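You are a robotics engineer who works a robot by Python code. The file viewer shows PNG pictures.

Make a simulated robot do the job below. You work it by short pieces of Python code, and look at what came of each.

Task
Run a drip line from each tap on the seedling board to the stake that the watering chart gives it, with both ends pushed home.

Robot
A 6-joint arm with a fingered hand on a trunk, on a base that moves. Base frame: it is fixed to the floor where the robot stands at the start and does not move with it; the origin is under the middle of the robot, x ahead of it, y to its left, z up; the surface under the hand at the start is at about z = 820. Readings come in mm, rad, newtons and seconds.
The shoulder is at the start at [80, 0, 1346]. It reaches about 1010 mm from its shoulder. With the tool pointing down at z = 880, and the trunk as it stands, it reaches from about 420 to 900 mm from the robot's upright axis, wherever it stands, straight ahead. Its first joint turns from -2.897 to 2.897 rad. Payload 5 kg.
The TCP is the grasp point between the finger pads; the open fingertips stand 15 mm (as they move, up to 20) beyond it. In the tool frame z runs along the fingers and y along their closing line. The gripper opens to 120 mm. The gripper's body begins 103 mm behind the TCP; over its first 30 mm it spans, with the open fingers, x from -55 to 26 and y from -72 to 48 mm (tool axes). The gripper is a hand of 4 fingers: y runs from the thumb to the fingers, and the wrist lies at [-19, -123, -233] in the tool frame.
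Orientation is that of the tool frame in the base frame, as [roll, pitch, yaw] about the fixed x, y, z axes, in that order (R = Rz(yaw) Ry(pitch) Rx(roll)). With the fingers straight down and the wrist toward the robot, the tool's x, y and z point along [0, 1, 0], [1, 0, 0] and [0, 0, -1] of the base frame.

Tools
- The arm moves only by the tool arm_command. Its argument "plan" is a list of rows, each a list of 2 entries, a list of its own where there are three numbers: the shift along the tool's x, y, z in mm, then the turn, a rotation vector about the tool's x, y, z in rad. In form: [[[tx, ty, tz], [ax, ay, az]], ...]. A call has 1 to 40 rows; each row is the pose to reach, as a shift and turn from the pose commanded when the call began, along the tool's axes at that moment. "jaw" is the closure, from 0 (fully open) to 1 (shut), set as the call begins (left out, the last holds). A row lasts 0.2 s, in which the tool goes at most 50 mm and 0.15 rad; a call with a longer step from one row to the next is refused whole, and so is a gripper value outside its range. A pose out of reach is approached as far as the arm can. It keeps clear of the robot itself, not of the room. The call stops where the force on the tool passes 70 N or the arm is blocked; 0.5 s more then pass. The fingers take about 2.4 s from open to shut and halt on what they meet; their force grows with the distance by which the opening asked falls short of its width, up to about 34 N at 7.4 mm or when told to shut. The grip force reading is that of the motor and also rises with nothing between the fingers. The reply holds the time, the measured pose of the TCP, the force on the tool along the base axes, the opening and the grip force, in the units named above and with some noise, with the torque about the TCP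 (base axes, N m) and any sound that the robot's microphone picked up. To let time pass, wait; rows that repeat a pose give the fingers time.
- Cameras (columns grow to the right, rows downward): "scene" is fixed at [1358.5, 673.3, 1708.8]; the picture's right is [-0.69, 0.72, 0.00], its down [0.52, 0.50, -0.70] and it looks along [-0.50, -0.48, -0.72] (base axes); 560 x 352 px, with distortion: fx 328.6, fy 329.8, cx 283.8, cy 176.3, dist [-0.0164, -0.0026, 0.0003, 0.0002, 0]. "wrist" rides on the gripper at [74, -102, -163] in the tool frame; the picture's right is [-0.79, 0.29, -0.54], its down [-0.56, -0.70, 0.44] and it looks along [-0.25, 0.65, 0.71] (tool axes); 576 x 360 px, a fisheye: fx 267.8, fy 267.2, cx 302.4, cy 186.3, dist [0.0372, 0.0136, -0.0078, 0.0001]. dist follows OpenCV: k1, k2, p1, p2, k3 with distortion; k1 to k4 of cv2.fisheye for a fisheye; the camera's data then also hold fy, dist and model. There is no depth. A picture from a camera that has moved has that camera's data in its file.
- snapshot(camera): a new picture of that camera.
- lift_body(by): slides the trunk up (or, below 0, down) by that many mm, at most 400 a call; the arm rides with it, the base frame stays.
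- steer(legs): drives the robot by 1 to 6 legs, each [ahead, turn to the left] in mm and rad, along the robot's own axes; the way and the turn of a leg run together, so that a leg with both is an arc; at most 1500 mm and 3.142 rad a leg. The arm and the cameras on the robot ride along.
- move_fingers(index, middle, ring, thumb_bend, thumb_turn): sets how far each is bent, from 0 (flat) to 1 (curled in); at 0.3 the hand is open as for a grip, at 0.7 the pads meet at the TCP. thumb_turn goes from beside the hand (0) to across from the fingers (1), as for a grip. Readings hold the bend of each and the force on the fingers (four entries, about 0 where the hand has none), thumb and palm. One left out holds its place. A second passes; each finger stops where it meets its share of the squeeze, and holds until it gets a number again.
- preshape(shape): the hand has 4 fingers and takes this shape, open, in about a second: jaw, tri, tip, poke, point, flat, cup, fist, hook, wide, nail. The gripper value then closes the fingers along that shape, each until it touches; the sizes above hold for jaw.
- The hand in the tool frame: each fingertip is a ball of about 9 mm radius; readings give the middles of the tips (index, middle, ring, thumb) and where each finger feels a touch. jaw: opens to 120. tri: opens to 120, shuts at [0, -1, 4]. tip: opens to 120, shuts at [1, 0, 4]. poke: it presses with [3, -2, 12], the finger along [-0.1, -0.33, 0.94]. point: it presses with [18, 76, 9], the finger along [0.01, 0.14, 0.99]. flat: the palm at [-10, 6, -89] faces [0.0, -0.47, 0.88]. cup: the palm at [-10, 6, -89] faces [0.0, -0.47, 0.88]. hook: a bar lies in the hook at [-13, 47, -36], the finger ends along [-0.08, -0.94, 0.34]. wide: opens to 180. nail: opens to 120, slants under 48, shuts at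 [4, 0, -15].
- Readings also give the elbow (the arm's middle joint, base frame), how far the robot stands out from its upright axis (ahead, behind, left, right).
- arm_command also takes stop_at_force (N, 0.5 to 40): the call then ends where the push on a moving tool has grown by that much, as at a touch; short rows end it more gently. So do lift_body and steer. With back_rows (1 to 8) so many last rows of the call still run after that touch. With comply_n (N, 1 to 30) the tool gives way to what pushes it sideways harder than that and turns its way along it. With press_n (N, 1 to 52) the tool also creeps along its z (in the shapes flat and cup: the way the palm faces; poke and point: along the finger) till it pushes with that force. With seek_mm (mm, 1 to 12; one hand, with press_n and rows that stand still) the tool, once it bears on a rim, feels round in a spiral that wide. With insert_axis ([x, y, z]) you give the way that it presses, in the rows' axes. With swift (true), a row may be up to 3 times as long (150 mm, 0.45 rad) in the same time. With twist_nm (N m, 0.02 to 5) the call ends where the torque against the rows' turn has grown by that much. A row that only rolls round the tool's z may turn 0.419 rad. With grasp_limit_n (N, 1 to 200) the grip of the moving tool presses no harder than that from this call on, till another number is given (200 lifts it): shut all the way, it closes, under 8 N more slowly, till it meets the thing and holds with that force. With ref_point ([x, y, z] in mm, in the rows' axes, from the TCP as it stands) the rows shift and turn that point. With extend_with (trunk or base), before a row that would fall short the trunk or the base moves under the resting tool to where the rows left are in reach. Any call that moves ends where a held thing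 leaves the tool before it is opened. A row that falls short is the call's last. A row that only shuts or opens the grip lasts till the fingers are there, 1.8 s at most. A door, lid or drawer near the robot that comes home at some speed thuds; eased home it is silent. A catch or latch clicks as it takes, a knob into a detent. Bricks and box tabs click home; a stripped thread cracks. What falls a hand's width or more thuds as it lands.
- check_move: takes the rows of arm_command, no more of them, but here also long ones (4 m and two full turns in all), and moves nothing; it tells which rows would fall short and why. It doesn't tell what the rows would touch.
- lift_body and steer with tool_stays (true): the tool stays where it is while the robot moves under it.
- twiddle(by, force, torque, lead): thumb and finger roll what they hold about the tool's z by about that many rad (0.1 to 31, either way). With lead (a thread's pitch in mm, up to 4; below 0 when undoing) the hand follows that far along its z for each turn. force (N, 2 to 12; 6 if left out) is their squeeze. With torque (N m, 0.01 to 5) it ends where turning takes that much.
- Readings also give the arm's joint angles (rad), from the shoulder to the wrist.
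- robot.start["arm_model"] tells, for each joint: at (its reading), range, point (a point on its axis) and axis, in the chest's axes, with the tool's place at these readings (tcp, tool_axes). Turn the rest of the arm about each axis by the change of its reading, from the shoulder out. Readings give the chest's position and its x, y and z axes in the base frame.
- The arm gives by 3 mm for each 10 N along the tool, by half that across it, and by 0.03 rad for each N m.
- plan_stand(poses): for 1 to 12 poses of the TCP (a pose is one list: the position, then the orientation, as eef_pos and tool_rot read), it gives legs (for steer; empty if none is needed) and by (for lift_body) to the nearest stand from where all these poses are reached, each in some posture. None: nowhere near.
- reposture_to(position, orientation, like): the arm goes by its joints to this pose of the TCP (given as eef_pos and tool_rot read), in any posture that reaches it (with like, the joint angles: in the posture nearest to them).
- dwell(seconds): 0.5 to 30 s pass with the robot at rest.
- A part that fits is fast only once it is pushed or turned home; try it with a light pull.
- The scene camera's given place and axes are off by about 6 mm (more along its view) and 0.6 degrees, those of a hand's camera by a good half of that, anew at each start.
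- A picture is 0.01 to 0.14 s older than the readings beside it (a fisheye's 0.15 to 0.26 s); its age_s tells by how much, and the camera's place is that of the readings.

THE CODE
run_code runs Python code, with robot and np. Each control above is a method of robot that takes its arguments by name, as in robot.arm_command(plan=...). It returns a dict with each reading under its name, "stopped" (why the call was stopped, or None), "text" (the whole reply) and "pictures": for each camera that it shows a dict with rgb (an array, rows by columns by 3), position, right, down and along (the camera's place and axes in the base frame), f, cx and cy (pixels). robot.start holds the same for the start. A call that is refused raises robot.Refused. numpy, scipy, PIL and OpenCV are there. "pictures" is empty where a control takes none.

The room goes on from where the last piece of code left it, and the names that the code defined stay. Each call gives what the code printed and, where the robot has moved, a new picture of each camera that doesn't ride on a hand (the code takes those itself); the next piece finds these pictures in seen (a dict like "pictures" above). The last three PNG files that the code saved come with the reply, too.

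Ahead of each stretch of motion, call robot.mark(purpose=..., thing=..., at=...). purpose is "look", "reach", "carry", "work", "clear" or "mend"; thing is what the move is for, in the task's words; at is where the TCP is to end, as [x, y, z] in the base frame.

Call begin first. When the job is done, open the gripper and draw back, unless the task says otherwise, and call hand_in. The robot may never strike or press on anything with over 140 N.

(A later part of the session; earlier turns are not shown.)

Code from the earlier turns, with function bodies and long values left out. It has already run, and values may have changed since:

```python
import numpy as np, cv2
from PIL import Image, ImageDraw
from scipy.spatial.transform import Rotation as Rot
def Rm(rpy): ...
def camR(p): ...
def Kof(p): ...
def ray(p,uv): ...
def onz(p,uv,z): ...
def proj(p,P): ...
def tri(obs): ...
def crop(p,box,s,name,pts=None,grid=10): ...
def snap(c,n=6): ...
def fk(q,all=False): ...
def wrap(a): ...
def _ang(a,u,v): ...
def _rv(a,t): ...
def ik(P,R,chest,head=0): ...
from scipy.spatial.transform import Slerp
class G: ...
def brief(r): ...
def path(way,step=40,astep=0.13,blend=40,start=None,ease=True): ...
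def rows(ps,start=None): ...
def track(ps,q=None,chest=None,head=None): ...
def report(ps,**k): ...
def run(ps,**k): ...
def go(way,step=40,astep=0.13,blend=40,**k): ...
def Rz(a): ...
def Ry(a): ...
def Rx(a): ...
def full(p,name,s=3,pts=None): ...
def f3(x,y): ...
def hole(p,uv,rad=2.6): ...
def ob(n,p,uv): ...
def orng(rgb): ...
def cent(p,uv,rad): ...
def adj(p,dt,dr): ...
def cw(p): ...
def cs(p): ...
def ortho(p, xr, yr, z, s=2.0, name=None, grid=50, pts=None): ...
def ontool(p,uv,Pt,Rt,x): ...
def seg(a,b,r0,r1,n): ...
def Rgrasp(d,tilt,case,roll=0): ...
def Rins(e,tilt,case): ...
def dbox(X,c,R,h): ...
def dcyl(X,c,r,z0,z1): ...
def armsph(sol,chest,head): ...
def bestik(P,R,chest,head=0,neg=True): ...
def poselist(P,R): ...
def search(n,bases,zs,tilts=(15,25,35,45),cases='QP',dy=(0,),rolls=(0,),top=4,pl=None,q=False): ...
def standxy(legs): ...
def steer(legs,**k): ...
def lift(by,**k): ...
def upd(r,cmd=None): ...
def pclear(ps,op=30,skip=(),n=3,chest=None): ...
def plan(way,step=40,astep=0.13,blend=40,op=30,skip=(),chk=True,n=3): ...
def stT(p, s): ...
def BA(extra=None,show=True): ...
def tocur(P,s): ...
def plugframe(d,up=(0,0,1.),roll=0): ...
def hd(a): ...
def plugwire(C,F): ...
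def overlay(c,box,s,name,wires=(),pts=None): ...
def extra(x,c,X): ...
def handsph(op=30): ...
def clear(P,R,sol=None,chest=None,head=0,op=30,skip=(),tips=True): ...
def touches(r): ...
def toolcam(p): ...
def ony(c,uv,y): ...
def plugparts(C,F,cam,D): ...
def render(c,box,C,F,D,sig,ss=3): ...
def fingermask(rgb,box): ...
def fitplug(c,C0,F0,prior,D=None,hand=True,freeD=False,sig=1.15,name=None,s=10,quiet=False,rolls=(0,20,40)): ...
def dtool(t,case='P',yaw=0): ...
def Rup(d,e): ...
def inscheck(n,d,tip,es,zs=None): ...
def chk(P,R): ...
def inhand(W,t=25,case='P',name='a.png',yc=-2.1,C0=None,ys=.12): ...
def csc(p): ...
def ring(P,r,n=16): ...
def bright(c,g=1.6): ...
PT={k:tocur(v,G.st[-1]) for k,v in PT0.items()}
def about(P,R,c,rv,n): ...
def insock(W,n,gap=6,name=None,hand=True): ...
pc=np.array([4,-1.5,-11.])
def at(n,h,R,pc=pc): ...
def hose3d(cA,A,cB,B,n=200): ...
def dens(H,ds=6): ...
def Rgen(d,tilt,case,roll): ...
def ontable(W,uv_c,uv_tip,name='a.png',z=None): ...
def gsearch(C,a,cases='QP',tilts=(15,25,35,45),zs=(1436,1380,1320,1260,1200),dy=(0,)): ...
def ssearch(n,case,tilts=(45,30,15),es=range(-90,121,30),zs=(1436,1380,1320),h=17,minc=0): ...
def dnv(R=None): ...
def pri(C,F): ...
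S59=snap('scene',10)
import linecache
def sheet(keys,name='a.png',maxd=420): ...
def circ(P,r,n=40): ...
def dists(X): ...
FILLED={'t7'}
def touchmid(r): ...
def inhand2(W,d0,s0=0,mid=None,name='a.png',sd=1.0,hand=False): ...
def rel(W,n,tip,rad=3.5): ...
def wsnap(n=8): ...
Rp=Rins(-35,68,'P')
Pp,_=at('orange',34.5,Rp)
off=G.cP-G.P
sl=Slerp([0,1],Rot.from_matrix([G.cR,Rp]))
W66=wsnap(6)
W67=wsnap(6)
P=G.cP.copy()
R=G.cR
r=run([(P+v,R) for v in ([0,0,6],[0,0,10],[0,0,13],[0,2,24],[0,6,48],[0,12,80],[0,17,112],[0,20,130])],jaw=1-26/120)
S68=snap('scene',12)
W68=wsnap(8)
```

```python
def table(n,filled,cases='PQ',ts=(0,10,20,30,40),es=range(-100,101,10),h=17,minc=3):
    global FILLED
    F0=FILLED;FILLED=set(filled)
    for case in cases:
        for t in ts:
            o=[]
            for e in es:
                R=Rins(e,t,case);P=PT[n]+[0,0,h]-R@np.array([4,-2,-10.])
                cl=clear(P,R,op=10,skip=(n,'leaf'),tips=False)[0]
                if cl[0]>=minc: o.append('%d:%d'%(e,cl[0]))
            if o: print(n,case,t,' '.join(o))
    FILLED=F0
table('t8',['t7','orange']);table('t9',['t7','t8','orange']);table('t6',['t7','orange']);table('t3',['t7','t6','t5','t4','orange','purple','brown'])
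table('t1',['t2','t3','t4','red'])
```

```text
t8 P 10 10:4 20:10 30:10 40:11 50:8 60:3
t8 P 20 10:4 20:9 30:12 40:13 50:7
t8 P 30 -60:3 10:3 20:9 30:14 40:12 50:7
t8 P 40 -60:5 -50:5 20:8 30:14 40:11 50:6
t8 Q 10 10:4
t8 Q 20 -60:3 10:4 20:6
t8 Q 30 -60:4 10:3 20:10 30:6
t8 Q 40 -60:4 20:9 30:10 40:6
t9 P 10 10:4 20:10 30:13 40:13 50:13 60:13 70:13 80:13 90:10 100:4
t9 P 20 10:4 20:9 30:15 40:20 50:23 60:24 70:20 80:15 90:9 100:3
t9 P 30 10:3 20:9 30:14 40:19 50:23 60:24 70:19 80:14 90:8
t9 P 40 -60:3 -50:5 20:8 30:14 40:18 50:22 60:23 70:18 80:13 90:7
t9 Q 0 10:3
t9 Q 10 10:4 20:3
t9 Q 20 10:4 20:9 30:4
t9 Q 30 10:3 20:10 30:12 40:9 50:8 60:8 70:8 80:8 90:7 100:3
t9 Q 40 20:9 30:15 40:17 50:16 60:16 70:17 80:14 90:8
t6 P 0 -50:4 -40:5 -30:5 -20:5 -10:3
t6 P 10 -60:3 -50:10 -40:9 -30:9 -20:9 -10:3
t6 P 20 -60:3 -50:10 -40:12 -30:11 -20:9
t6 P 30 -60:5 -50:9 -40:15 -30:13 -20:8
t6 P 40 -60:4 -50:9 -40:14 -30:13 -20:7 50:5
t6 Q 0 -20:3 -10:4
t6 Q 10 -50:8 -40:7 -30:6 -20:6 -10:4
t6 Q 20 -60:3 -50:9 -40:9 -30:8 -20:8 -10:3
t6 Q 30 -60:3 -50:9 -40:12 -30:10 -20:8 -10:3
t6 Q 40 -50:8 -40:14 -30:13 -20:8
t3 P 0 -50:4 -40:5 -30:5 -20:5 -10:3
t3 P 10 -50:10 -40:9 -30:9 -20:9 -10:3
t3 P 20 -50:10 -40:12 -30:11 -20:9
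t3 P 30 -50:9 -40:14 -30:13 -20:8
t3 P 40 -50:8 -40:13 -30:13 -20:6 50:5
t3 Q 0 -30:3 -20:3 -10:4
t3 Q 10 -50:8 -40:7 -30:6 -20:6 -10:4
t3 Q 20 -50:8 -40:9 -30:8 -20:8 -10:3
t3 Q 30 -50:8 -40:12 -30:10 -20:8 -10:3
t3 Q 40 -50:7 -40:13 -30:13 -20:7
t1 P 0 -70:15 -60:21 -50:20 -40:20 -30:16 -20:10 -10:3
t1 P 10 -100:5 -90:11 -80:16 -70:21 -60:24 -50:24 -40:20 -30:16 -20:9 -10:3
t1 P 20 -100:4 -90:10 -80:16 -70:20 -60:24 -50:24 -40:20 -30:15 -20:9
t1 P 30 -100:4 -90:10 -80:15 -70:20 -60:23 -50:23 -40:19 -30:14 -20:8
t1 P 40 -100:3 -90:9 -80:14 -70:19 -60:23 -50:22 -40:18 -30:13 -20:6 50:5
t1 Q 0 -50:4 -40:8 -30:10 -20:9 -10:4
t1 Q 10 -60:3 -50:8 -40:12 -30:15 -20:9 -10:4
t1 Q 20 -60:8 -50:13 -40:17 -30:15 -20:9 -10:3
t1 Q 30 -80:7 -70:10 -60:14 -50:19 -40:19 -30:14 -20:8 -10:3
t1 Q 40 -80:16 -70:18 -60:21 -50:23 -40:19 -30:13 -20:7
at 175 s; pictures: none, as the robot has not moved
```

```python
table('blue',['t7','t8','orange'],ts=(10,20,30));table('green',['t7','t8','t9','orange','blue'],ts=(10,20,30));table('pink',['t6','t7','t8','t9','orange','blue','green'],ts=(10,20,30))
al=['t5','t6','t7','t8','t9','orange','blue','green','pink']
table('purple',al,ts=(10,20,30));table('brown',al+['t4','purple'],ts=(10,20,30));table('white',al+['t4','t3','purple','brown'],ts=(10,20,30))
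table('red',al+['t4','t3','t2','purple','brown','white'],ts=(10,20,30));table('yellow',al+['t4','t3','t2','t1','purple','brown','white','red'],ts=(10,20,30))
```

```text
blue P 10 -100:15 -90:15 -80:12 -70:12 -60:13 -50:15 -40:18 -30:20 -20:24 -10:31 0:40 10:45 20:44 30:43 40:42 50:42 60:43 70:37 80:29 90:22 100:19
blue P 20 -100:27 -90:27 -80:27 -70:27 -60:26 -50:25 -40:25 -30:25 -20:28 -10:34 0:42 10:49 20:48 30:48 40:48 50:48 60:46 70:40 80:33 90:29 100:27
blue P 30 -100:32 -90:32 -80:34 -70:39 -60:36 -50:33 -40:31 -30:30 -20:32 -10:37 0:44 10:50 20:49 30:49 40:49 50:49 60:47 70:43 80:38 90:35 100:34
blue Q 10 -50:4 -40:6 -30:9 -20:15 -10:14 0:13 10:13 20:13 30:14 40:15 50:16 60:17 70:19 80:18 90:13 100:11
blue Q 20 -80:5 -70:14 -60:14 -50:12 -40:13 -30:17 -20:20 -10:22 0:23 10:22 20:21 30:22 40:23 50:24 60:25 70:27 80:24 90:20 100:13
blue Q 30 -100:5 -90:7 -80:15 -70:20 -60:22 -50:20 -40:20 -30:23 -20:25 -10:28 0:30 10:31 20:30 30:31 40:31 50:33 60:34 70:36 80:31 90:21 100:13
green P 10 -40:10 -30:12 -20:5 70:5 80:12 90:15 100:12
green P 20 -100:9 -50:7 -40:12 -30:15 -20:9 -10:3 10:3 20:8 70:9 80:15 90:18 100:23
green P 30 -100:23 -90:18 -80:13 -70:12 -60:12 -50:13 -40:16 -30:18 -20:15 -10:14 0:15 10:19 20:23 30:18 40:14 50:12 60:13 70:16 80:19 90:21 100:24
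green Q 20 -20:3 100:5
green Q 30 -80:4 -70:5 -50:4 -40:5 -30:10 -20:12 50:3 70:3 80:5 90:11 100:14
pink P 10 10:3 20:11 30:16 40:21 50:29 60:39 70:47 80:47 90:47 100:47
pink P 20 -100:9 -50:3 -40:8 10:7 20:14 30:17 40:21 50:29 60:38 70:48 80:48 90:48 100:48
pink P 30 -100:23 -90:18 -80:13 -70:12 -60:12 -50:13 -40:16 -30:18 -20:14 -10:12 0:13 10:15 20:18 30:20 40:23 50:29 60:38 70:47 80:48 90:48 100:48
pink Q 10 20:3 30:11 40:15 50:16 60:17 70:19 80:23 90:27 100:26
pink Q 20 20:7 30:12 40:20 50:24 60:25 70:27 80:30 90:34 100:35
pink Q 30 -80:4 -70:3 -10:11 0:7 10:7 20:11 30:15 40:22 50:31 60:34 70:36 80:38 90:42 100:44
purple P 10 -100:19 -90:15 -80:12 -70:12 -60:13 -50:15 -40:18 -30:20 -20:24 -10:31 0:40 10:35 20:26 80:3
purple P 20 -100:27 -90:27 -80:27 -70:27 -60:25 -50:25 -40:25 -30:25 -20:28 -10:34 0:42 10:38 20:31 30:22 40:16 50:3 70:16 80:14 90:13 100:10
purple P 30 -100:32 -90:32 -80:34 -70:39 -60:36 -50:33 -40:31 -30:30 -20:32 -10:37 0:43 10:41 20:37 30:34 40:33 50:8 70:20 80:18 90:17 100:16
purple Q 10 -70:9 -60:9 -50:9 -40:12 -30:16 -20:16 -10:11 0:8 10:9 20:6 30:6 40:3
purple Q 20 -80:5 -70:15 -60:21 -50:20 -40:20 -30:22 -20:20 -10:17 0:17 10:19 20:20 30:18 40:10 100:5
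purple Q 30 -100:5 -90:11 -80:14 -70:20 -60:29 -50:29 -40:28 -30:29 -20:27 -10:23 0:24 10:28 20:27 30:18 40:10 70:3 80:5 90:11 100:13
brown P 10 -100:19 -90:15 -80:12 -70:12 -60:13 -50:15 -40:18 -30:11 -20:5
brown P 20 -100:34 -90:29 -80:27 -70:27 -60:25 -50:25 -40:21 -30:15 -20:9 -10:3 10:3 20:8 70:3 80:9
brown P 30 -100:39 -90:35 -80:34 -70:36 -60:36 -50:31 -40:23 -30:18 -20:15 -10:13 0:14 10:19 20:21 30:16 40:13 50:8 70:16 80:19 90:18 100:13
brown Q 20 -80:5 -20:3
brown Q 30 -100:5 -90:11 -80:13 -50:3 -40:5 -30:10 -20:11 40:3 100:4
white P 10 -40:10 -30:14 -20:19 -10:28 0:38 10:29 20:19 30:10 40:3
white P 20 -100:9 -50:7 -40:12 -30:15 -20:20 -10:28 0:37 10:30 20:20 30:13 40:7 70:3 80:9
white P 30 -100:19 -90:18 -80:13 -70:12 -60:12 -50:13 -40:16 -30:18 -20:21 -10:28 0:37 10:30 20:22 30:16 40:14 50:12 60:14 70:17 80:23 90:17 100:13
white Q 10 -30:7 -20:12 -10:9 0:7 10:9 20:8 30:3
white Q 20 -40:5 -30:11 -20:17 -10:16 0:16 10:20 20:20 30:17 40:10
white Q 30 -80:4 -70:10 -60:6 -50:6 -40:9 -30:14 -20:21 -10:22 0:23 10:28 20:23 30:19 40:11 100:4
red P 10 -100:8 -90:27 -80:41 -70:47 -60:44 -50:36 -40:28 -30:22 -20:19 -10:14
red P 20 -100:22 -90:37 -80:48 -70:48 -60:46 -50:40 -40:33 -30:28 -20:27 -10:27 0:20 10:14 20:18 30:12 40:7 70:3 80:9
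red P 30 -100:38 -90:49 -80:49 -70:49 -60:47 -50:43 -40:38 -30:35 -20:35 -10:37 0:39 10:30 20:21 30:16 40:13 50:8 70:17 80:23 90:18 100:13
red Q 10 -100:17 -90:13 -40:15 -30:16 -20:11
red Q 20 -100:26 -90:21 -50:3 -40:23 -30:21 -20:11 40:5
red Q 30 -100:35 -90:14 -50:12 -40:30 -30:20 -20:12 -10:4 10:5 20:5 30:11 40:10 100:4
yellow P 10 -100:13 -90:17 -80:23 -70:31 -60:41 -50:45 -40:45 -30:46 -20:46 -10:45 0:39 10:29 20:18
yellow P 20 -100:15 -90:18 -80:23 -70:31 -60:40 -50:48 -40:48 -30:48 -20:49 -10:45 0:39 10:29 20:20 30:13 40:7 70:3 80:9
yellow P 30 -100:19 -90:21 -80:24 -70:31 -60:40 -50:49 -40:49 -30:49 -20:49 -10:45 0:39 10:30 20:21 30:16 40:13 50:8 70:17 80:18 90:17 100:13
yellow Q 10 -100:5 -60:7 -50:7 -40:5 -30:6 -20:8 -10:14 0:9 10:9 20:4 30:7 40:4
yellow Q 20 -100:8 -70:10 -60:16 -50:15 -40:12 -30:12 -20:16 -10:19 0:18 10:19 20:20 30:17 40:10
yellow Q 30 -100:3 -70:21 -60:23 -50:23 -40:20 -30:20 -20:22 -10:25 0:24 10:28 20:22 30:19 40:10 100:4
at 175 s; pictures: none, as the robot has not moved
```

```python
ks=sorted([k for k in linecache.cache if k.startswith('code')],key=lambda k:int(k[4:]))
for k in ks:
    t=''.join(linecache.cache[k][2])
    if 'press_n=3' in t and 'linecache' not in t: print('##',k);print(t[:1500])
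for n in ('C1','C2'): print(n,PT[n]); gsearch(PT[n],0,tilts=(15,25,35),zs=(1425,1360,1300))
```

```text
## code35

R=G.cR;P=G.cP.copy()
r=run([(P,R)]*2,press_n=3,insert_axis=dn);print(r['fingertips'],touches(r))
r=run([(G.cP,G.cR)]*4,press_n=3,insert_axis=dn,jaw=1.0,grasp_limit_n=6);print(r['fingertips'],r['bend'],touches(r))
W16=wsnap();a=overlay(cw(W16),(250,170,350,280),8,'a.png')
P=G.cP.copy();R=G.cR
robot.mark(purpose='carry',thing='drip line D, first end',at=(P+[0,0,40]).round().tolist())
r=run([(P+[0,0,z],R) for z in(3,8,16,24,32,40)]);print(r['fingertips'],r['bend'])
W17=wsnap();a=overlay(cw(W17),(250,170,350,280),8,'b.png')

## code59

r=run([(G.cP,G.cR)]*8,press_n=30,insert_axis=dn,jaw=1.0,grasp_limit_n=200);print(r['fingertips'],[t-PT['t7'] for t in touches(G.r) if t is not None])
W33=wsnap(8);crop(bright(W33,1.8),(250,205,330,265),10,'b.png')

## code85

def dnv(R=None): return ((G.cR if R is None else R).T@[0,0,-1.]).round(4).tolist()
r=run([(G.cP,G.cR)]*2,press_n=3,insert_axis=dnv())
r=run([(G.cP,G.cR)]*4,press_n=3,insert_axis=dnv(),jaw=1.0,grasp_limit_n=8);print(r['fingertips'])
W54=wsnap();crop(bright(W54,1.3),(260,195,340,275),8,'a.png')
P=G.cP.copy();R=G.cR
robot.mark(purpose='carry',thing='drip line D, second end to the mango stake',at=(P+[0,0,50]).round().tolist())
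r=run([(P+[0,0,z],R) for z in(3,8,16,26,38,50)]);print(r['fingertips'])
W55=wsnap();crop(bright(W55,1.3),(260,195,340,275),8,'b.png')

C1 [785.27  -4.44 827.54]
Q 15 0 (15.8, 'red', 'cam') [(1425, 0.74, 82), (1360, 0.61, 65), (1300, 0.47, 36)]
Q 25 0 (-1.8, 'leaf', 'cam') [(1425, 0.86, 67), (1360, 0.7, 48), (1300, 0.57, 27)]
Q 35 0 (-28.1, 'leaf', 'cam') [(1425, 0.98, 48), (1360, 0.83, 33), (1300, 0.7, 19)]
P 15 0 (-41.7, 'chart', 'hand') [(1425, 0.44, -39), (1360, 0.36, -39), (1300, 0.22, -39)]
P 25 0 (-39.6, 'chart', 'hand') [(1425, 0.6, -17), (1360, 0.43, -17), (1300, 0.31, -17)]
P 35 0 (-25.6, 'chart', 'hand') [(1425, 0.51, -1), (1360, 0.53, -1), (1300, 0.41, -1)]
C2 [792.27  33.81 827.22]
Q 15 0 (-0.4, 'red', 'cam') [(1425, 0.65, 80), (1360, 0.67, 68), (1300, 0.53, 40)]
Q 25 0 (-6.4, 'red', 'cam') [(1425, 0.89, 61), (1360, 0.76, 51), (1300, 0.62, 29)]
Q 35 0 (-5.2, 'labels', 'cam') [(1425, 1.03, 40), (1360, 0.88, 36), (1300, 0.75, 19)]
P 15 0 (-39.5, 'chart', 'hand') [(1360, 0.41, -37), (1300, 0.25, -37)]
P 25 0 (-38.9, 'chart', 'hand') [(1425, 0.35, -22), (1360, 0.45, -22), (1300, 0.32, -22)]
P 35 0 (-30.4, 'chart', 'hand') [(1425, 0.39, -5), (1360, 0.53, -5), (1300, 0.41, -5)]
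at 175 s; pictures: none, as the robot has not moved
```

```python
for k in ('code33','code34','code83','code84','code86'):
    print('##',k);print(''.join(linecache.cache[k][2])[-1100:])
c=cw(W68);u=proj(c,[PT['C1'],PT['C2']]);print(u)
crop(W68,(20,0,300,135),6,'a.png',pts=u)
```

```text
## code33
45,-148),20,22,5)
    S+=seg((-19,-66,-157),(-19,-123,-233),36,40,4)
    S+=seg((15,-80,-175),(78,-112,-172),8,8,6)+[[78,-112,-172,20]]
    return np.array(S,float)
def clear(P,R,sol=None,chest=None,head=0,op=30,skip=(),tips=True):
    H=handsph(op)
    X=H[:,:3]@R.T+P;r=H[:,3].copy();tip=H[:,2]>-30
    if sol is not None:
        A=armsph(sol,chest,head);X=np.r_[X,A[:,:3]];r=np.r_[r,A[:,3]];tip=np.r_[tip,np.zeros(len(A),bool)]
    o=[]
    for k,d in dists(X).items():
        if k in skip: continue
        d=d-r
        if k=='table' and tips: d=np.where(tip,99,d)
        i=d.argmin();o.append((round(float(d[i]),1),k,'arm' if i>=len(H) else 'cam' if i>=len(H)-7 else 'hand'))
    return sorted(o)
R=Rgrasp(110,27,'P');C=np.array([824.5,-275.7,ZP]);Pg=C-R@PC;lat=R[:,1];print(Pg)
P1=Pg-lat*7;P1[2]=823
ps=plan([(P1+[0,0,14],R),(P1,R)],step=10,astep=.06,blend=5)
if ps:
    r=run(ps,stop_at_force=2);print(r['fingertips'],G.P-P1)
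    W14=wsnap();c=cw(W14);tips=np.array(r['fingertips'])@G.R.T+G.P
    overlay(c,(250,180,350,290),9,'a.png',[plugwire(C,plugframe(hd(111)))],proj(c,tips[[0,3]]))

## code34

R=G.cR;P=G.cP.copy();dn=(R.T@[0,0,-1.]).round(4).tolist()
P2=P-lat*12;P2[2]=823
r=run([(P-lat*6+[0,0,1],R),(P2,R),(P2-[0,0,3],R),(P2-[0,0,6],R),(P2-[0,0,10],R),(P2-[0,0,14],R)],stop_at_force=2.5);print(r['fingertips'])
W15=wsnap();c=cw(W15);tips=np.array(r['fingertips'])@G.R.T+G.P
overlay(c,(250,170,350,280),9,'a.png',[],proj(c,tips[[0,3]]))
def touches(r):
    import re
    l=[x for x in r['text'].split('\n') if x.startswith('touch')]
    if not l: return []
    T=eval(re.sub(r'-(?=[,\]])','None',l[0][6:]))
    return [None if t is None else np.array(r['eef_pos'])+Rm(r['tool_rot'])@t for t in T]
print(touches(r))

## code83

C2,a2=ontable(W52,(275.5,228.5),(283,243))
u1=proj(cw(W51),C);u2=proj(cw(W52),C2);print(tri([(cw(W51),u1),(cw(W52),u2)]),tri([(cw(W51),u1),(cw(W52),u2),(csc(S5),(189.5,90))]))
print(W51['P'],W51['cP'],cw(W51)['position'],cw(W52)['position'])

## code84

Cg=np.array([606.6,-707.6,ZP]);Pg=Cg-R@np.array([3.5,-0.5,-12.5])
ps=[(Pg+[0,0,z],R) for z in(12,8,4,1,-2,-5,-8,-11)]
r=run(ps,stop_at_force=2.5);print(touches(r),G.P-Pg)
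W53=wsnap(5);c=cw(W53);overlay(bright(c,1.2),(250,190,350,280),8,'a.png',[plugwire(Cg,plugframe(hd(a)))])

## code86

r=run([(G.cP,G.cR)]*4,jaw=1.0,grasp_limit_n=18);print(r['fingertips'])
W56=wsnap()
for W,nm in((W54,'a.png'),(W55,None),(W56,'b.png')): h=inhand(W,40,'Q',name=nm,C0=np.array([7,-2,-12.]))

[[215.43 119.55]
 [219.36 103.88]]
at 175 s; pictures: a.png
```

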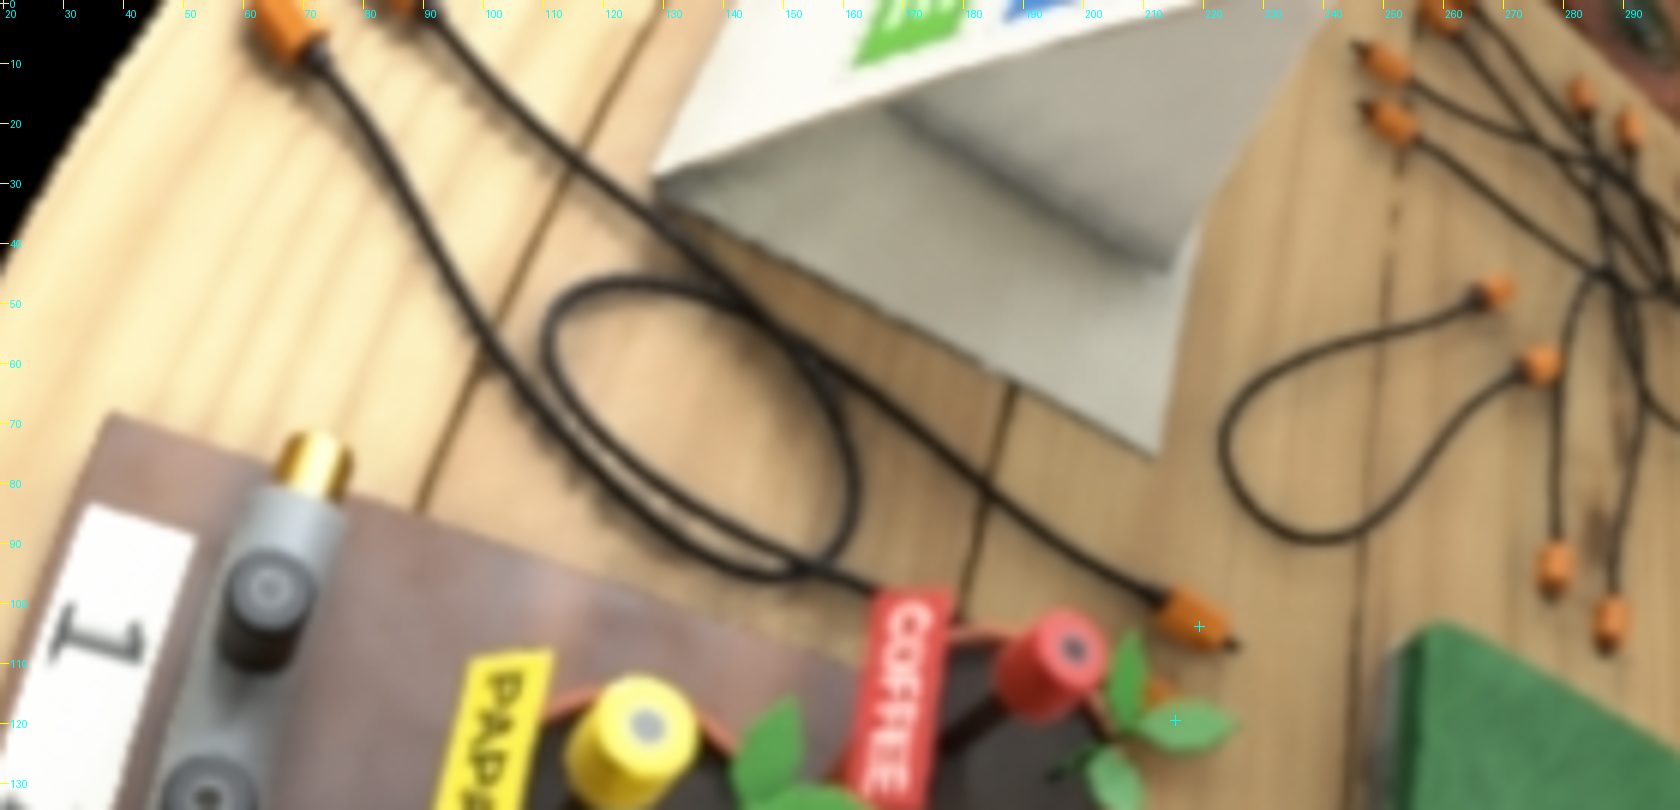

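```python
PCV=np.array([4.5,-1.8,-10.]); ZP=827.3
class K: pass
def gpose(C,a,case,tilt,h=0,lat=0):
    R=Rgrasp(a,tilt,case);return (np.r_[C[:2],ZP]+lat*hd(a+90)-R@PCV+[0,0,h],R)
def look(C,a,name='a.png',W=None):
    W=W or wsnap(8);c=cw(W);C=np.r_[C[:2],ZP];u=proj(c,C)
    u=cent(W,u,13) if K.cent else u
    Cc=onz(c,u,ZP);C2,a2=ontable(W,u,proj(c,Cc+20*hd(a)),name);K.W=W;return C2,a2
K.cent=False
def descend(C,a,case,tilt,away=0):
    """away: +1/-1 = side (left of the barb heading = +1) to which the plug is first nudged from its twin"""
    R=Rgrasp(a,tilt,case);off=np.r_[(G.cP-G.P)[:2],0]*0.5
    f=lambda h,l:(gpose(C,a,case,tilt,h,l*away)[0]+off,R)
    if away: ps=[f(19,7),f(12,7),f(7,7),f(7,13),f(7,19),f(3,19),f(0,19),f(-3,19),f(-6,19),f(-9,19)]
    else: ps=[f(h,0) for h in(19,14,9,5,2,-1,-4,-7,-10)]
    r=run(ps,stop_at_force=2.5);print('touch',[None if t is None else t.round(1) for t in touches(r)],'dz',(G.P-f(0,0)[0])[2].round(1));return r
def shut(lim=8,hs=(3,8,16,26),thing=''):
    run([(G.cP,G.cR)]*2,press_n=3,insert_axis=dnv())
    r=run([(G.cP,G.cR)]*4,press_n=3,insert_axis=dnv(),jaw=1.0,grasp_limit_n=lim)
    P=G.cP.copy();R=G.cR;robot.mark(purpose='carry',thing=thing,at=(P+[0,0,hs[-1]]).round().tolist())
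    return run([(P+[0,0,z],R) for z in hs])
def brief(r):
    ex=[l for l in r['text'].split('\n') if l.startswith(('heard','touch','mean'))]
    print('t',r['time_s'],'P',r['eef_pos'],'F',r['ft_force'],'w',r['grip_width'],'ff',r['finger forces'][0],r['finger forces'][4],ex,(r['stopped'] or '')[:70])
HOSE={'D':dens(np.array([[525,-356,912.],[530,-360,950],[550,-385,975],[590,-440,965],[640,-495,925],[690,-495,900],[705,-440,900],[703,-360,920],[690,-300,955],[680,-266,975]]))}
K.C,K.a=PT['C1'].copy(),0
P,R=gpose(K.C,0,'Q',9,26,-5)
sl=Slerp([0,1],Rot.from_matrix([G.cR,R]))
ps=plan([((760,-70,1020),sl(.8).as_matrix()),(P+[0,0,90],R),(P,R)],op=27,skip=('leaf',),astep=.14)
if ps:
    robot.mark(purpose='reach',thing='drip line C, first end',at=gpose(K.C,0,'Q',9)[0].round().tolist())
    run(ps,jaw=1-27/120); K.C,K.a=look(K.C,K.a); full(K.W,'b.png',2)
```

```text
rows 12 margin 0.14 maxdq 0.15 elbow zmin 1074 qend [-0.03  0.75  0.    0.71  0.66 -1.33 -1.7 ]
  clear [(41.2, 'pots', 'hand', 11), (45.8, 'table', 'hand', 11), (46.5, 'board', 'hand', 11)]
t 177.9 P [791.4, -8.5, 827.0] F [0.2, -0.7, -0.2] w 28.0 ff 0.0 0.0 [] 
cost 0.030 [783.72  -7.82 827.3 ] heading 1.4 slope 0.00
at 178 s; pictures: scene, a.png, b.png
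```

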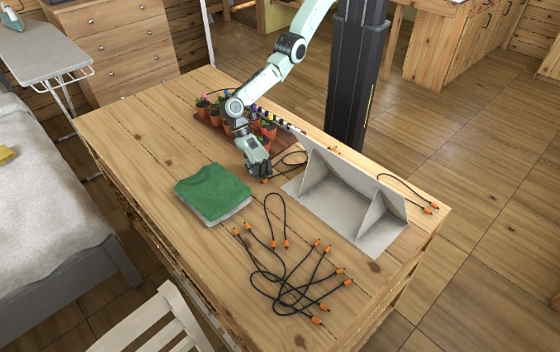

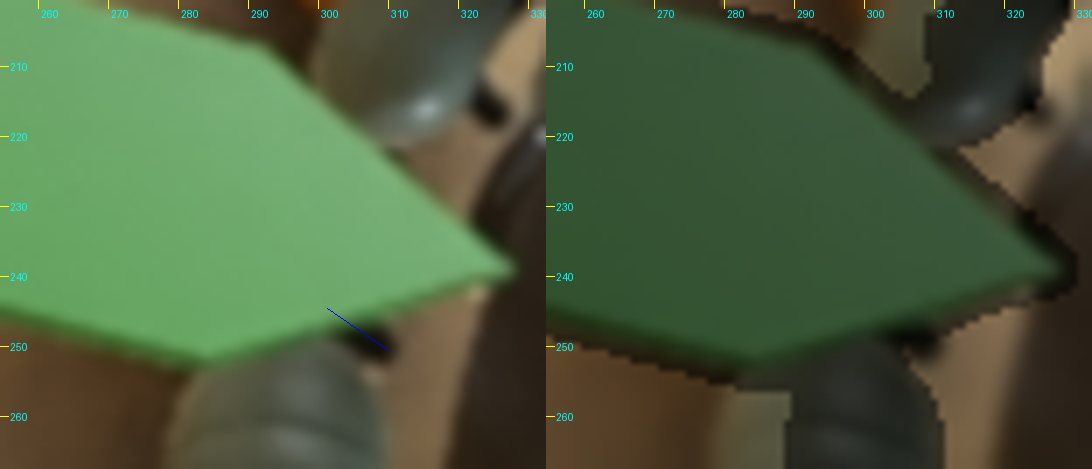

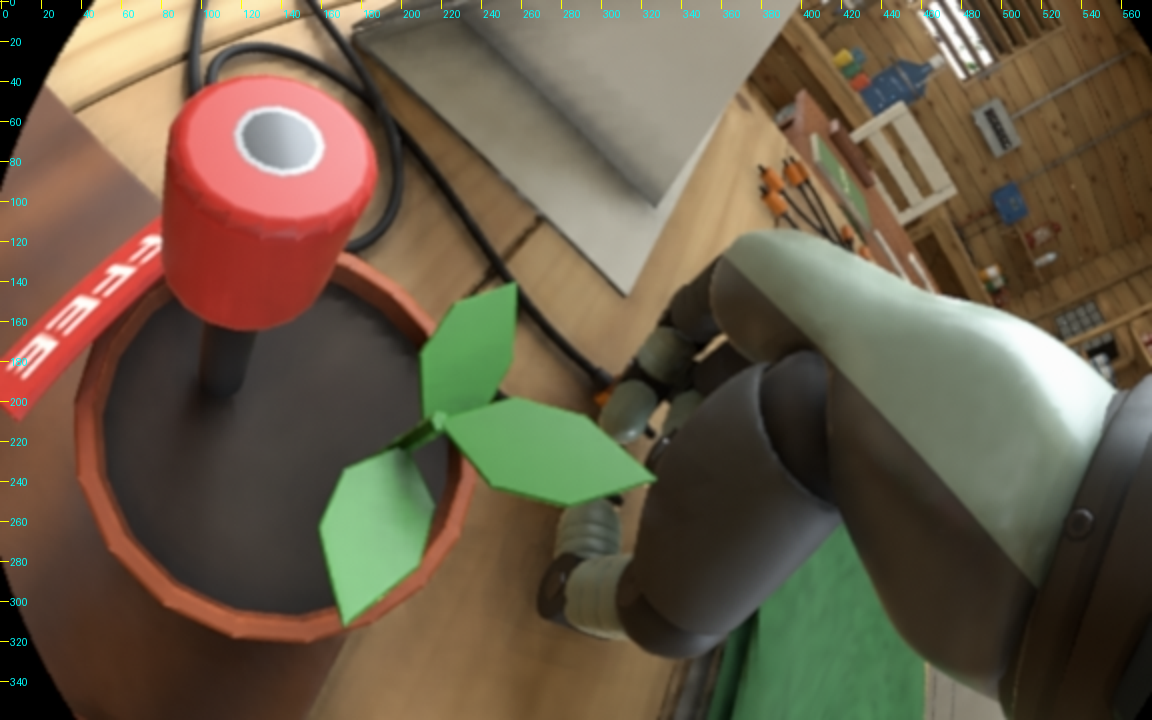

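```python
def run(ps,**k):
    r=None
    for i in range(0,len(ps),40):
        c=ps[i:i+40];r=robot.arm_command(plan=rows(c),**k);upd(r)
        if r['stopped'] or any(a in k for a in('press_n','comply_n')):
            G.cP,G.cR=G.P.copy(),G.R.copy()
            if 'press_n' in k: G.cP-=0.36*np.array(r['ft_force'])
        else:
            G.cP,G.cR=c[-1]
            if np.linalg.norm(r['ft_force'])<2.5:
                if np.linalg.norm(G.cP-G.P)>5: print('resync',(G.P-G.cP).round(1));G.cP=G.P.copy()
                if Rot.from_matrix(G.cR.T@G.R).magnitude()>.025: print('resync R');G.cR=G.R.copy()
        if r['stopped']: break
    brief(r);return r
print(G.cP-G.P,Rot.from_matrix(G.cR.T@G.R).as_rotvec())
G.cP,G.cR=G.P.copy(),G.R.copy()
K.C=np.array([784.3,-7,ZP]);R=Rgrasp(1,9,'Q')
f=lambda h,l:(gpose(K.C,1,'Q',9,h,-l)[0],R)
r=run([f(7,7),f(7,13),f(7,19),f(3,19),f(0,19),f(-3,19),f(-6,19),f(-9,19)],stop_at_force=2.5);print(touches(r),(G.P-f(0,0)[0]))
W=wsnap(5);crop(bright(W),(240,170,360,290),7,'a.png')
```

```text
[ 1.53  1.46 16.96] [ 0.    0.01 -0.  ]
t 180.1 P [792.0, -25.5, 816.0] F [-0.5, 0.8, 2.8] w 27.5 ff 2.2 0.0 ['touch: [[7.9, 17.4, -6.8], -, -, -]'] stopped in row 8: the force on the tool changed by as much as was aske
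[array([782.88,  -8.2 , 821.38]), None, None, None] [  1.72 -20.4   -2.13]
at 180 s; pictures: scene, a.png
```

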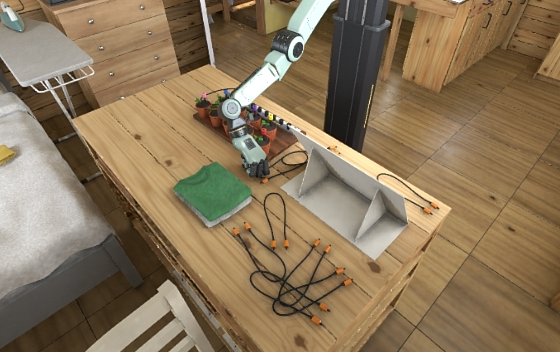

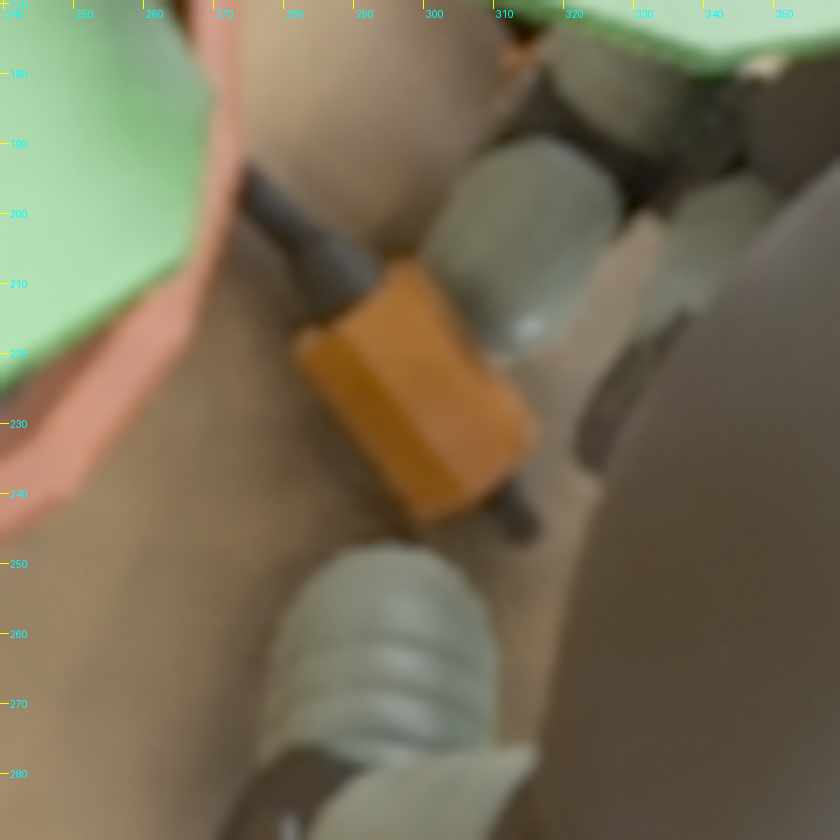

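```python
C,a=ontable(W,(299,226),(314,246),None); print('in tool',W['R'].T@(C-W['P']))
r=shut(8,thing='drip line C, first end, to the blue stake')
def held(case,t=10,name='a.png',W=None,d0=None,s0=0):
    W=W or wsnap(8);K.W=W;T=G.r['touch'];F=np.array(G.r['fingertips'])
    mid=np.array([(F[0,0]+F[3,0])/2+.5,(F[0,1]+F[3,1])/2,-10.])
    K.Ch,K.d,K.tip=inhand2(W,dtool(t,case) if d0 is None else d0,s0,mid,name,sd=.7,hand=True);return K.Ch,K.d,K.tip
held('Q',9)
```

```text
cost 0.032 [781.33 -21.05 827.31] heading -18.3 slope 0.05
in tool [  8.15   5.85 -13.4 ]
t 180.6 P [791.5, -25.7, 816.5] F [1.0, 0.7, 2.1] w 26.9 ff 3.3 0.0 ['mean force: [0.75, 0.79, 2.84]', 'touch: [[7.9, 18.1, -5.0], -, -, -]'] 
t 182.7 P [792.3, -24.7, 815.4] F [-0.4, -0.1, 3.5] w 10.8 ff 7.7 6.5 ['mean force: [0.01, 0.32, 2.63]', 'touch: [[7.2, 8.4, -11.9], -, -, [2.9, -9.1, -13.5]]'] 
t 184.0 P [791.3, -27.1, 840.7] F [-0.5, -0.1, -0.4] w 7.0 ff 2.5 2.4 ['touch: [[2.8, 5.9, -9.7], -, -, [0.9, -8.3, -10.6]]'] 
cost 0.159 C [ 8.43 -2.66 -9.52] d [-0.74  0.35  0.57] tilt 142.6 yaw 20.5 tip [-6.81  4.54  2.14] pinch along 2.0 off [-1.41 -0.39 -1.6 ]
at 184 s; pictures: scene, a.png
```

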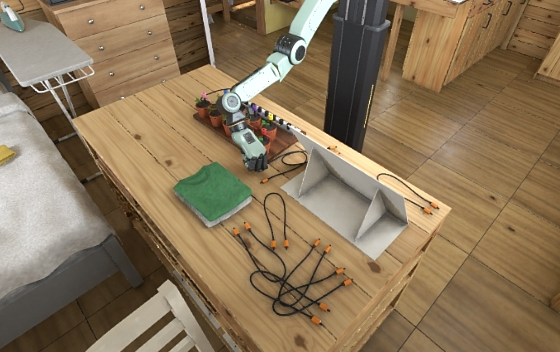

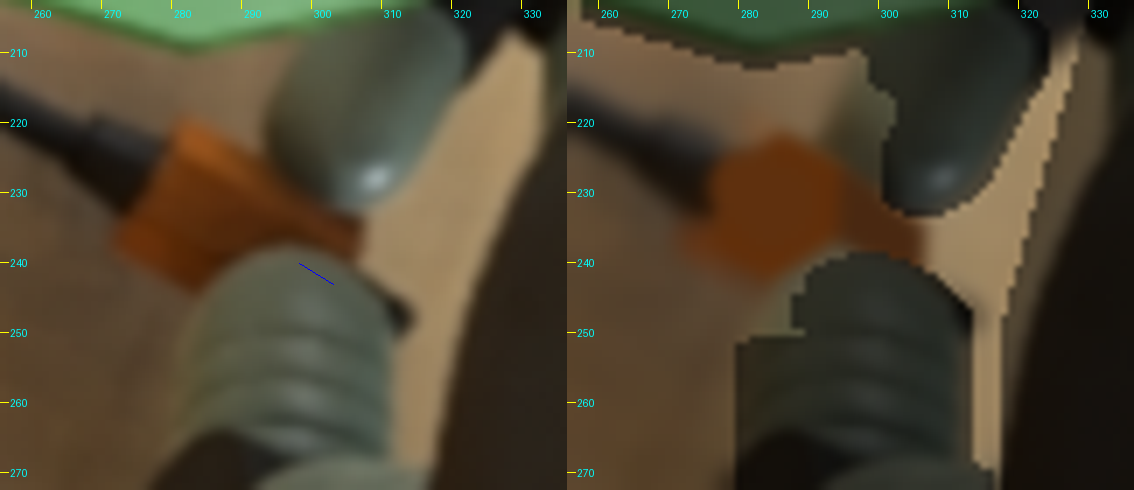

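```python
tc=toolcam(K.W);print(G.r['fingertips'])
for y in(-2.5,-1.5,-.5):
    T=ony(tc,(313.3,248.7),y);B=ony(tc,(276.5,228),y);print(y,T,B,np.linalg.norm(T-B),(T-B)/np.linalg.norm(T-B))
Wb=bright(K.W,1.8)
T=ony(tc,(313.3,248.7),-1.5);B=ony(tc,(276.5,228),-1.5);d=(T-B)/np.linalg.norm(T-B)
overlay(toolcam(Wb),(255,205,330,265),12,'a.png',[plugwire(B+d*11,plugframe(d,up=(0,1.,0)))])
```

```text
[[5.5, 11.5, -13.9], [-10.9, -4.1, -65.3], [-32.5, -6.1, -74.6], [4.6, -16.2, -17.1]]
-2.5 [-10.45  -2.5   -9.84] [20.85 -2.5  -7.5 ] 31.390329090579122 [-1.    0.   -0.07]
-1.5 [-11.28  -1.5   -8.24] [20.35 -1.5  -5.88] 31.717995948706417 [-1.    0.   -0.07]
-0.5 [-12.11  -0.5   -6.64] [19.84 -0.5  -4.26] 32.04566280683371 [-1.    0.   -0.07]
at 184 s; pictures: a.png
```

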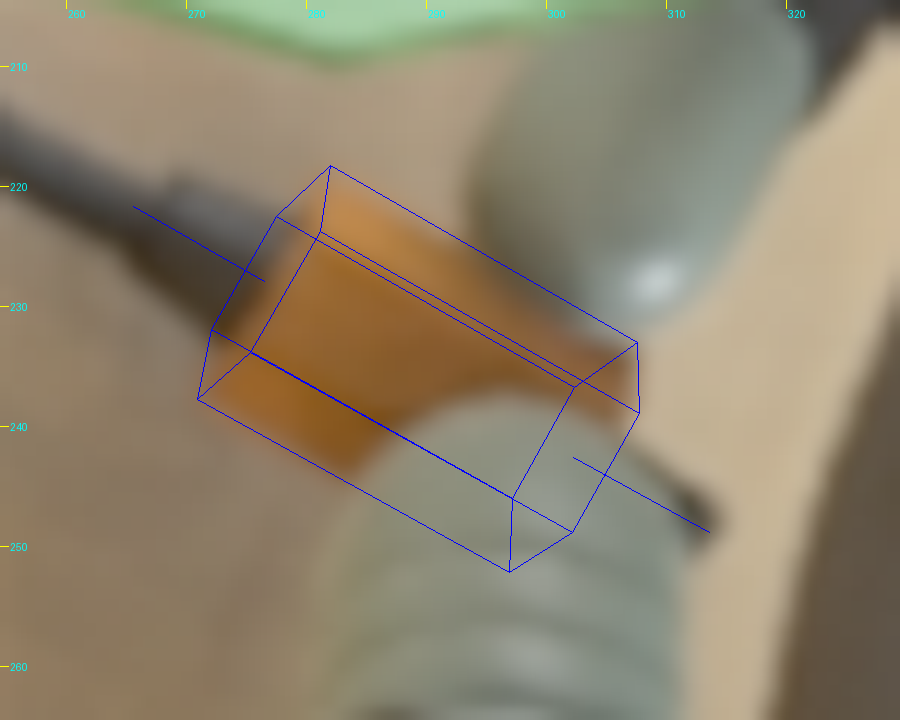

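```python
K.d=np.array([-1,0,-.07]);K.tip=np.array([-10.8,-2.2,-9.3])
table('blue',['t7','orange'],cases='Q',ts=(-10,0,10),minc=-99,es=range(-40,101,20))
H_=HOSE;HOSE={};table('blue',['t7','orange'],cases='Q',ts=(-10,0,10),minc=-99,es=range(-40,101,20));HOSE=H_
def armchk(n,case,t,es,zs,h=17,ch0=None,head=None):
    for e in es:
        R=Rins(e,t,case);P=PT[n]+[0,0,h]-R@PCV;o=[]
        for z in zs:
            ch=np.r_[G.chest[:2] if ch0 is None else ch0,z];hh=G.head if head is None else head;s=bestik(P,R,ch,hh)
            if s is not None:
                A=armsph(s,ch,hh);D={k:(v-A[:,3]).min() for k,v in dists(A[:,:3]).items()};k=min(D,key=D.get)
                o.append((z,round(float(s[1]),2),k,int(D[k]),s[0][[1,3,4,5,6]].round(1).tolist()))
        print(n,case,t,e,o)
armchk('blue','Q',5,(0,20,40,60,90),(1425,1350))
```

```text
blue Q -10 -40:-18 -20:-3 0:-13 20:-8 40:-7 60:-2 80:-6 100:-18
blue Q 0 -40:-5 -20:-4 0:-11 20:-8 40:-5 60:-6 80:-10 100:-13
blue Q 10 -40:-4 -20:-5 0:-6 20:-11 40:-3 60:-10 80:-8 100:-10
blue Q -10 -40:-18 -20:1 0:0 20:1 40:2 60:5 80:8 100:-9
blue Q 0 -40:-5 -20:8 0:5 20:6 40:8 60:9 80:12 100:0
blue Q 10 -40:10 -20:16 0:14 20:13 40:15 60:17 80:18 100:11
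blue Q 5 0 [(1425, -0.12, 'table', 99, [-0.3, 1.8, -1.6, -0.2, -3.1]), (1350, 0.57, 'table', 99, [-0.3, 2.0, -0.6, -0.3, 2.2])]
blue Q 5 20 [(1425, 0.86, 'table', 104, [-0.2, 1.7, 1.6, -0.5, -0.1]), (1350, 0.63, 'table', 104, [-0.2, 1.9, 1.2, -0.5, 0.4])]
blue Q 5 40 [(1425, 1.0, 'table', 102, [-0.0, 1.5, 1.5, -1.0, -0.1]), (1350, 0.8, 'table', 102, [-0.0, 1.8, 1.4, -1.0, 0.2])]
blue Q 5 60 [(1425, 0.61, 'table', 98, [0.2, 1.3, 1.5, -1.4, -0.2]), (1350, 0.59, 'table', 98, [0.2, 1.5, 1.5, -1.4, 0.1])]
blue Q 5 90 [(1425, 0.19, 'table', 98, [0.7, 0.5, 1.4, -1.8, -0.5]), (1350, 0.14, 'table', 98, [0.5, 1.0, 1.5, -1.9, -0.2])]
at 184 s; pictures: none, as the robot has not moved
```

```python
S=snap('scene',24)
a=crop(bright(S,1.2),(192,80,252,112),26,None);b=crop(bright(S59,1.2),(192,80,252,112),26,None)
im=Image.new('RGB',(a.width,a.height*2));im.paste(a,(0,0));im.paste(b,(0,a.height));im.save('a.png')
s=csc(S)
for uv in [(243,90),(240,88.3),(232,87.7),(225,88.2),(218,90),(212,92),(206,94.3),(201.5,98)]:
    print(uv,[onz(s,uv,z).round()[:2].tolist() for z in (900,920,940,960,980)])
```

```text
(243, 90) [[498.0, -403.0], [519.0, -376.0], [541.0, -350.0], [562.0, -323.0], [583.0, -297.0]]
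(240, 88.3) [[498.0, -424.0], [519.0, -397.0], [540.0, -371.0], [561.0, -344.0], [582.0, -317.0]]
(232, 87.7) [[520.0, -456.0], [540.0, -429.0], [561.0, -401.0], [582.0, -373.0], [602.0, -345.0]]
(225, 88.2) [[545.0, -477.0], [565.0, -449.0], [585.0, -421.0], [605.0, -393.0], [625.0, -364.0]]
(218, 90) [[578.0, -489.0], [597.0, -461.0], [616.0, -432.0], [636.0, -404.0], [655.0, -375.0]]
(212, 92) [[608.0, -496.0], [627.0, -467.0], [645.0, -439.0], [664.0, -410.0], [682.0, -381.0]]
(206, 94.3) [[639.0, -501.0], [657.0, -472.0], [675.0, -443.0], [693.0, -414.0], [710.0, -385.0]]
(201.5, 98) [[673.0, -491.0], [690.0, -462.0], [706.0, -433.0], [723.0, -405.0], [740.0, -376.0]]
at 184 s; pictures: a.png
```

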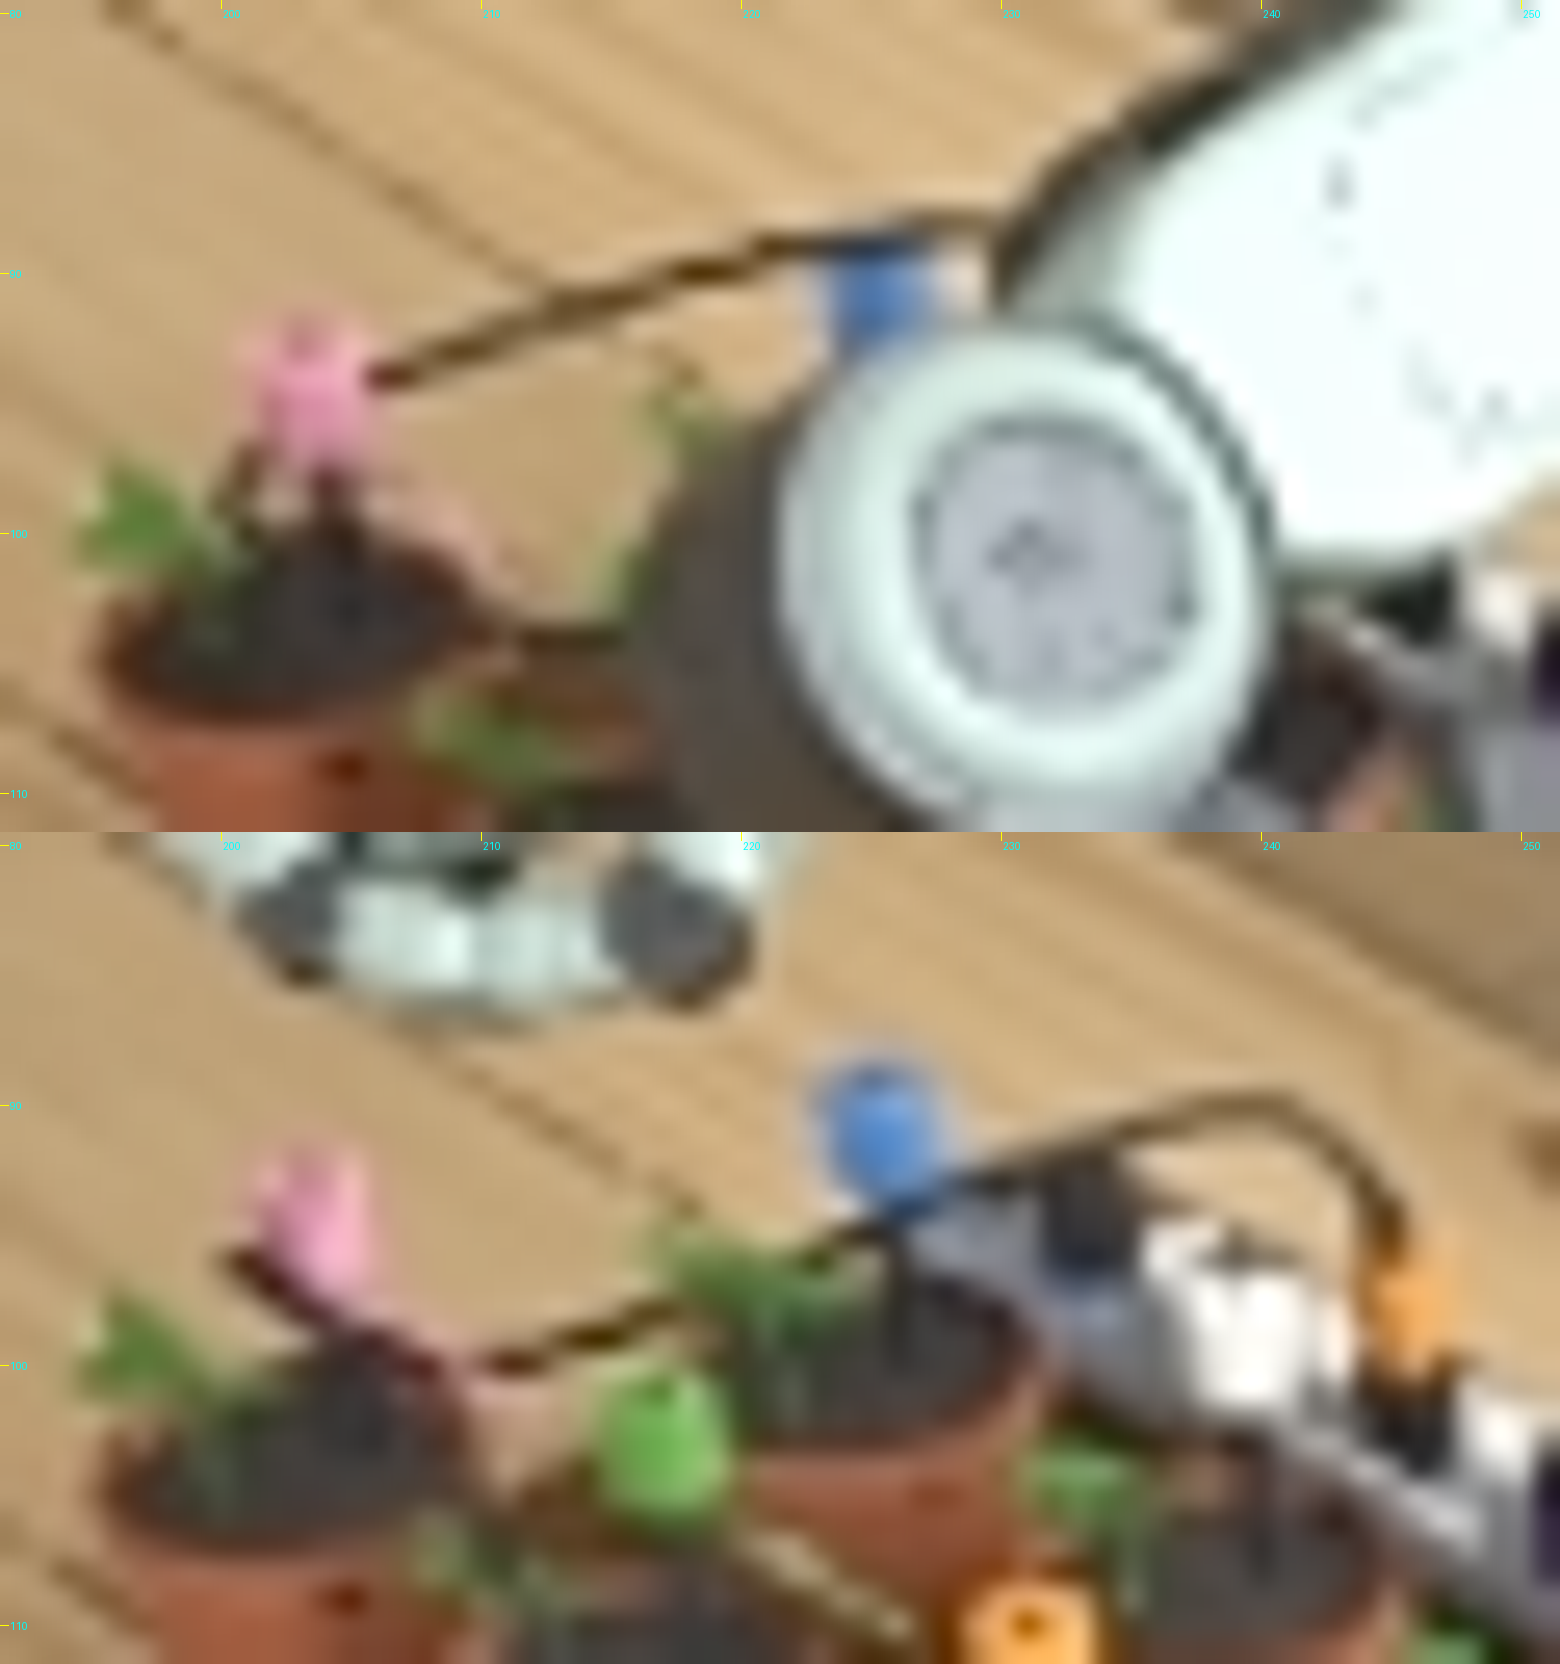

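```python
HOSE={'D':dens(np.array([[525,-356,912.],[528,-358,932],[540,-368,945],[562,-386,950],[593,-410,947],[625,-437,936],[662,-466,918],[692,-466,903],[705,-440,900],[703,-360,920],[690,-300,955],[680,-266,975]]))}
R=Rins(20,8,'Q');P=PT['blue']+[0,0,52]-R@K.tip
way=[((805,-60,900),Rgrasp(-25,5,'Q')),((812,-240,965),Rgrasp(-90,0,'Q')),((790,-400,1015),Rgrasp(-145,-25,'Q')),((700,-425,1045),Rgrasp(-160,-58,'Q')),(P+[20,-5,28],R),(P,R)]
ps=plan(way,step=32,astep=.14,blend=35,op=10,skip=('leaf',))
if ps:
    robot.mark(purpose='carry',thing='drip line C, first end, to the blue stake',at=P.round().tolist())
    r=run(ps); W=wsnap(8);S=snap('scene',8)
    crop(W,(200,150,400,330),6,'a.png',pts=proj(cw(W),PT['blue'])); crop(S,(165,60,305,200),8,'b.png')
```

```text
rows 29 margin 0.58 maxdq 0.26 elbow zmin 1018 qend [ 0.81 -0.21  0.    1.89  1.16 -0.54  0.33]
  clear [(34.3, 'h_D', 'hand', 28), (35.8, 'blue', 'hand', 28), (41.5, 'pots', 'hand', 0)]
t 190.3 P [604.0, -409.8, 1004.4] F [-0.3, -0.5, -0.3] w 5.4 ff 6.0 6.1 ['touch: [[3.7, 4.9, -8.0], -, -, [5.1, -9.7, -9.7]]']
at 190 s; pictures: scene, a.png, b.png
```

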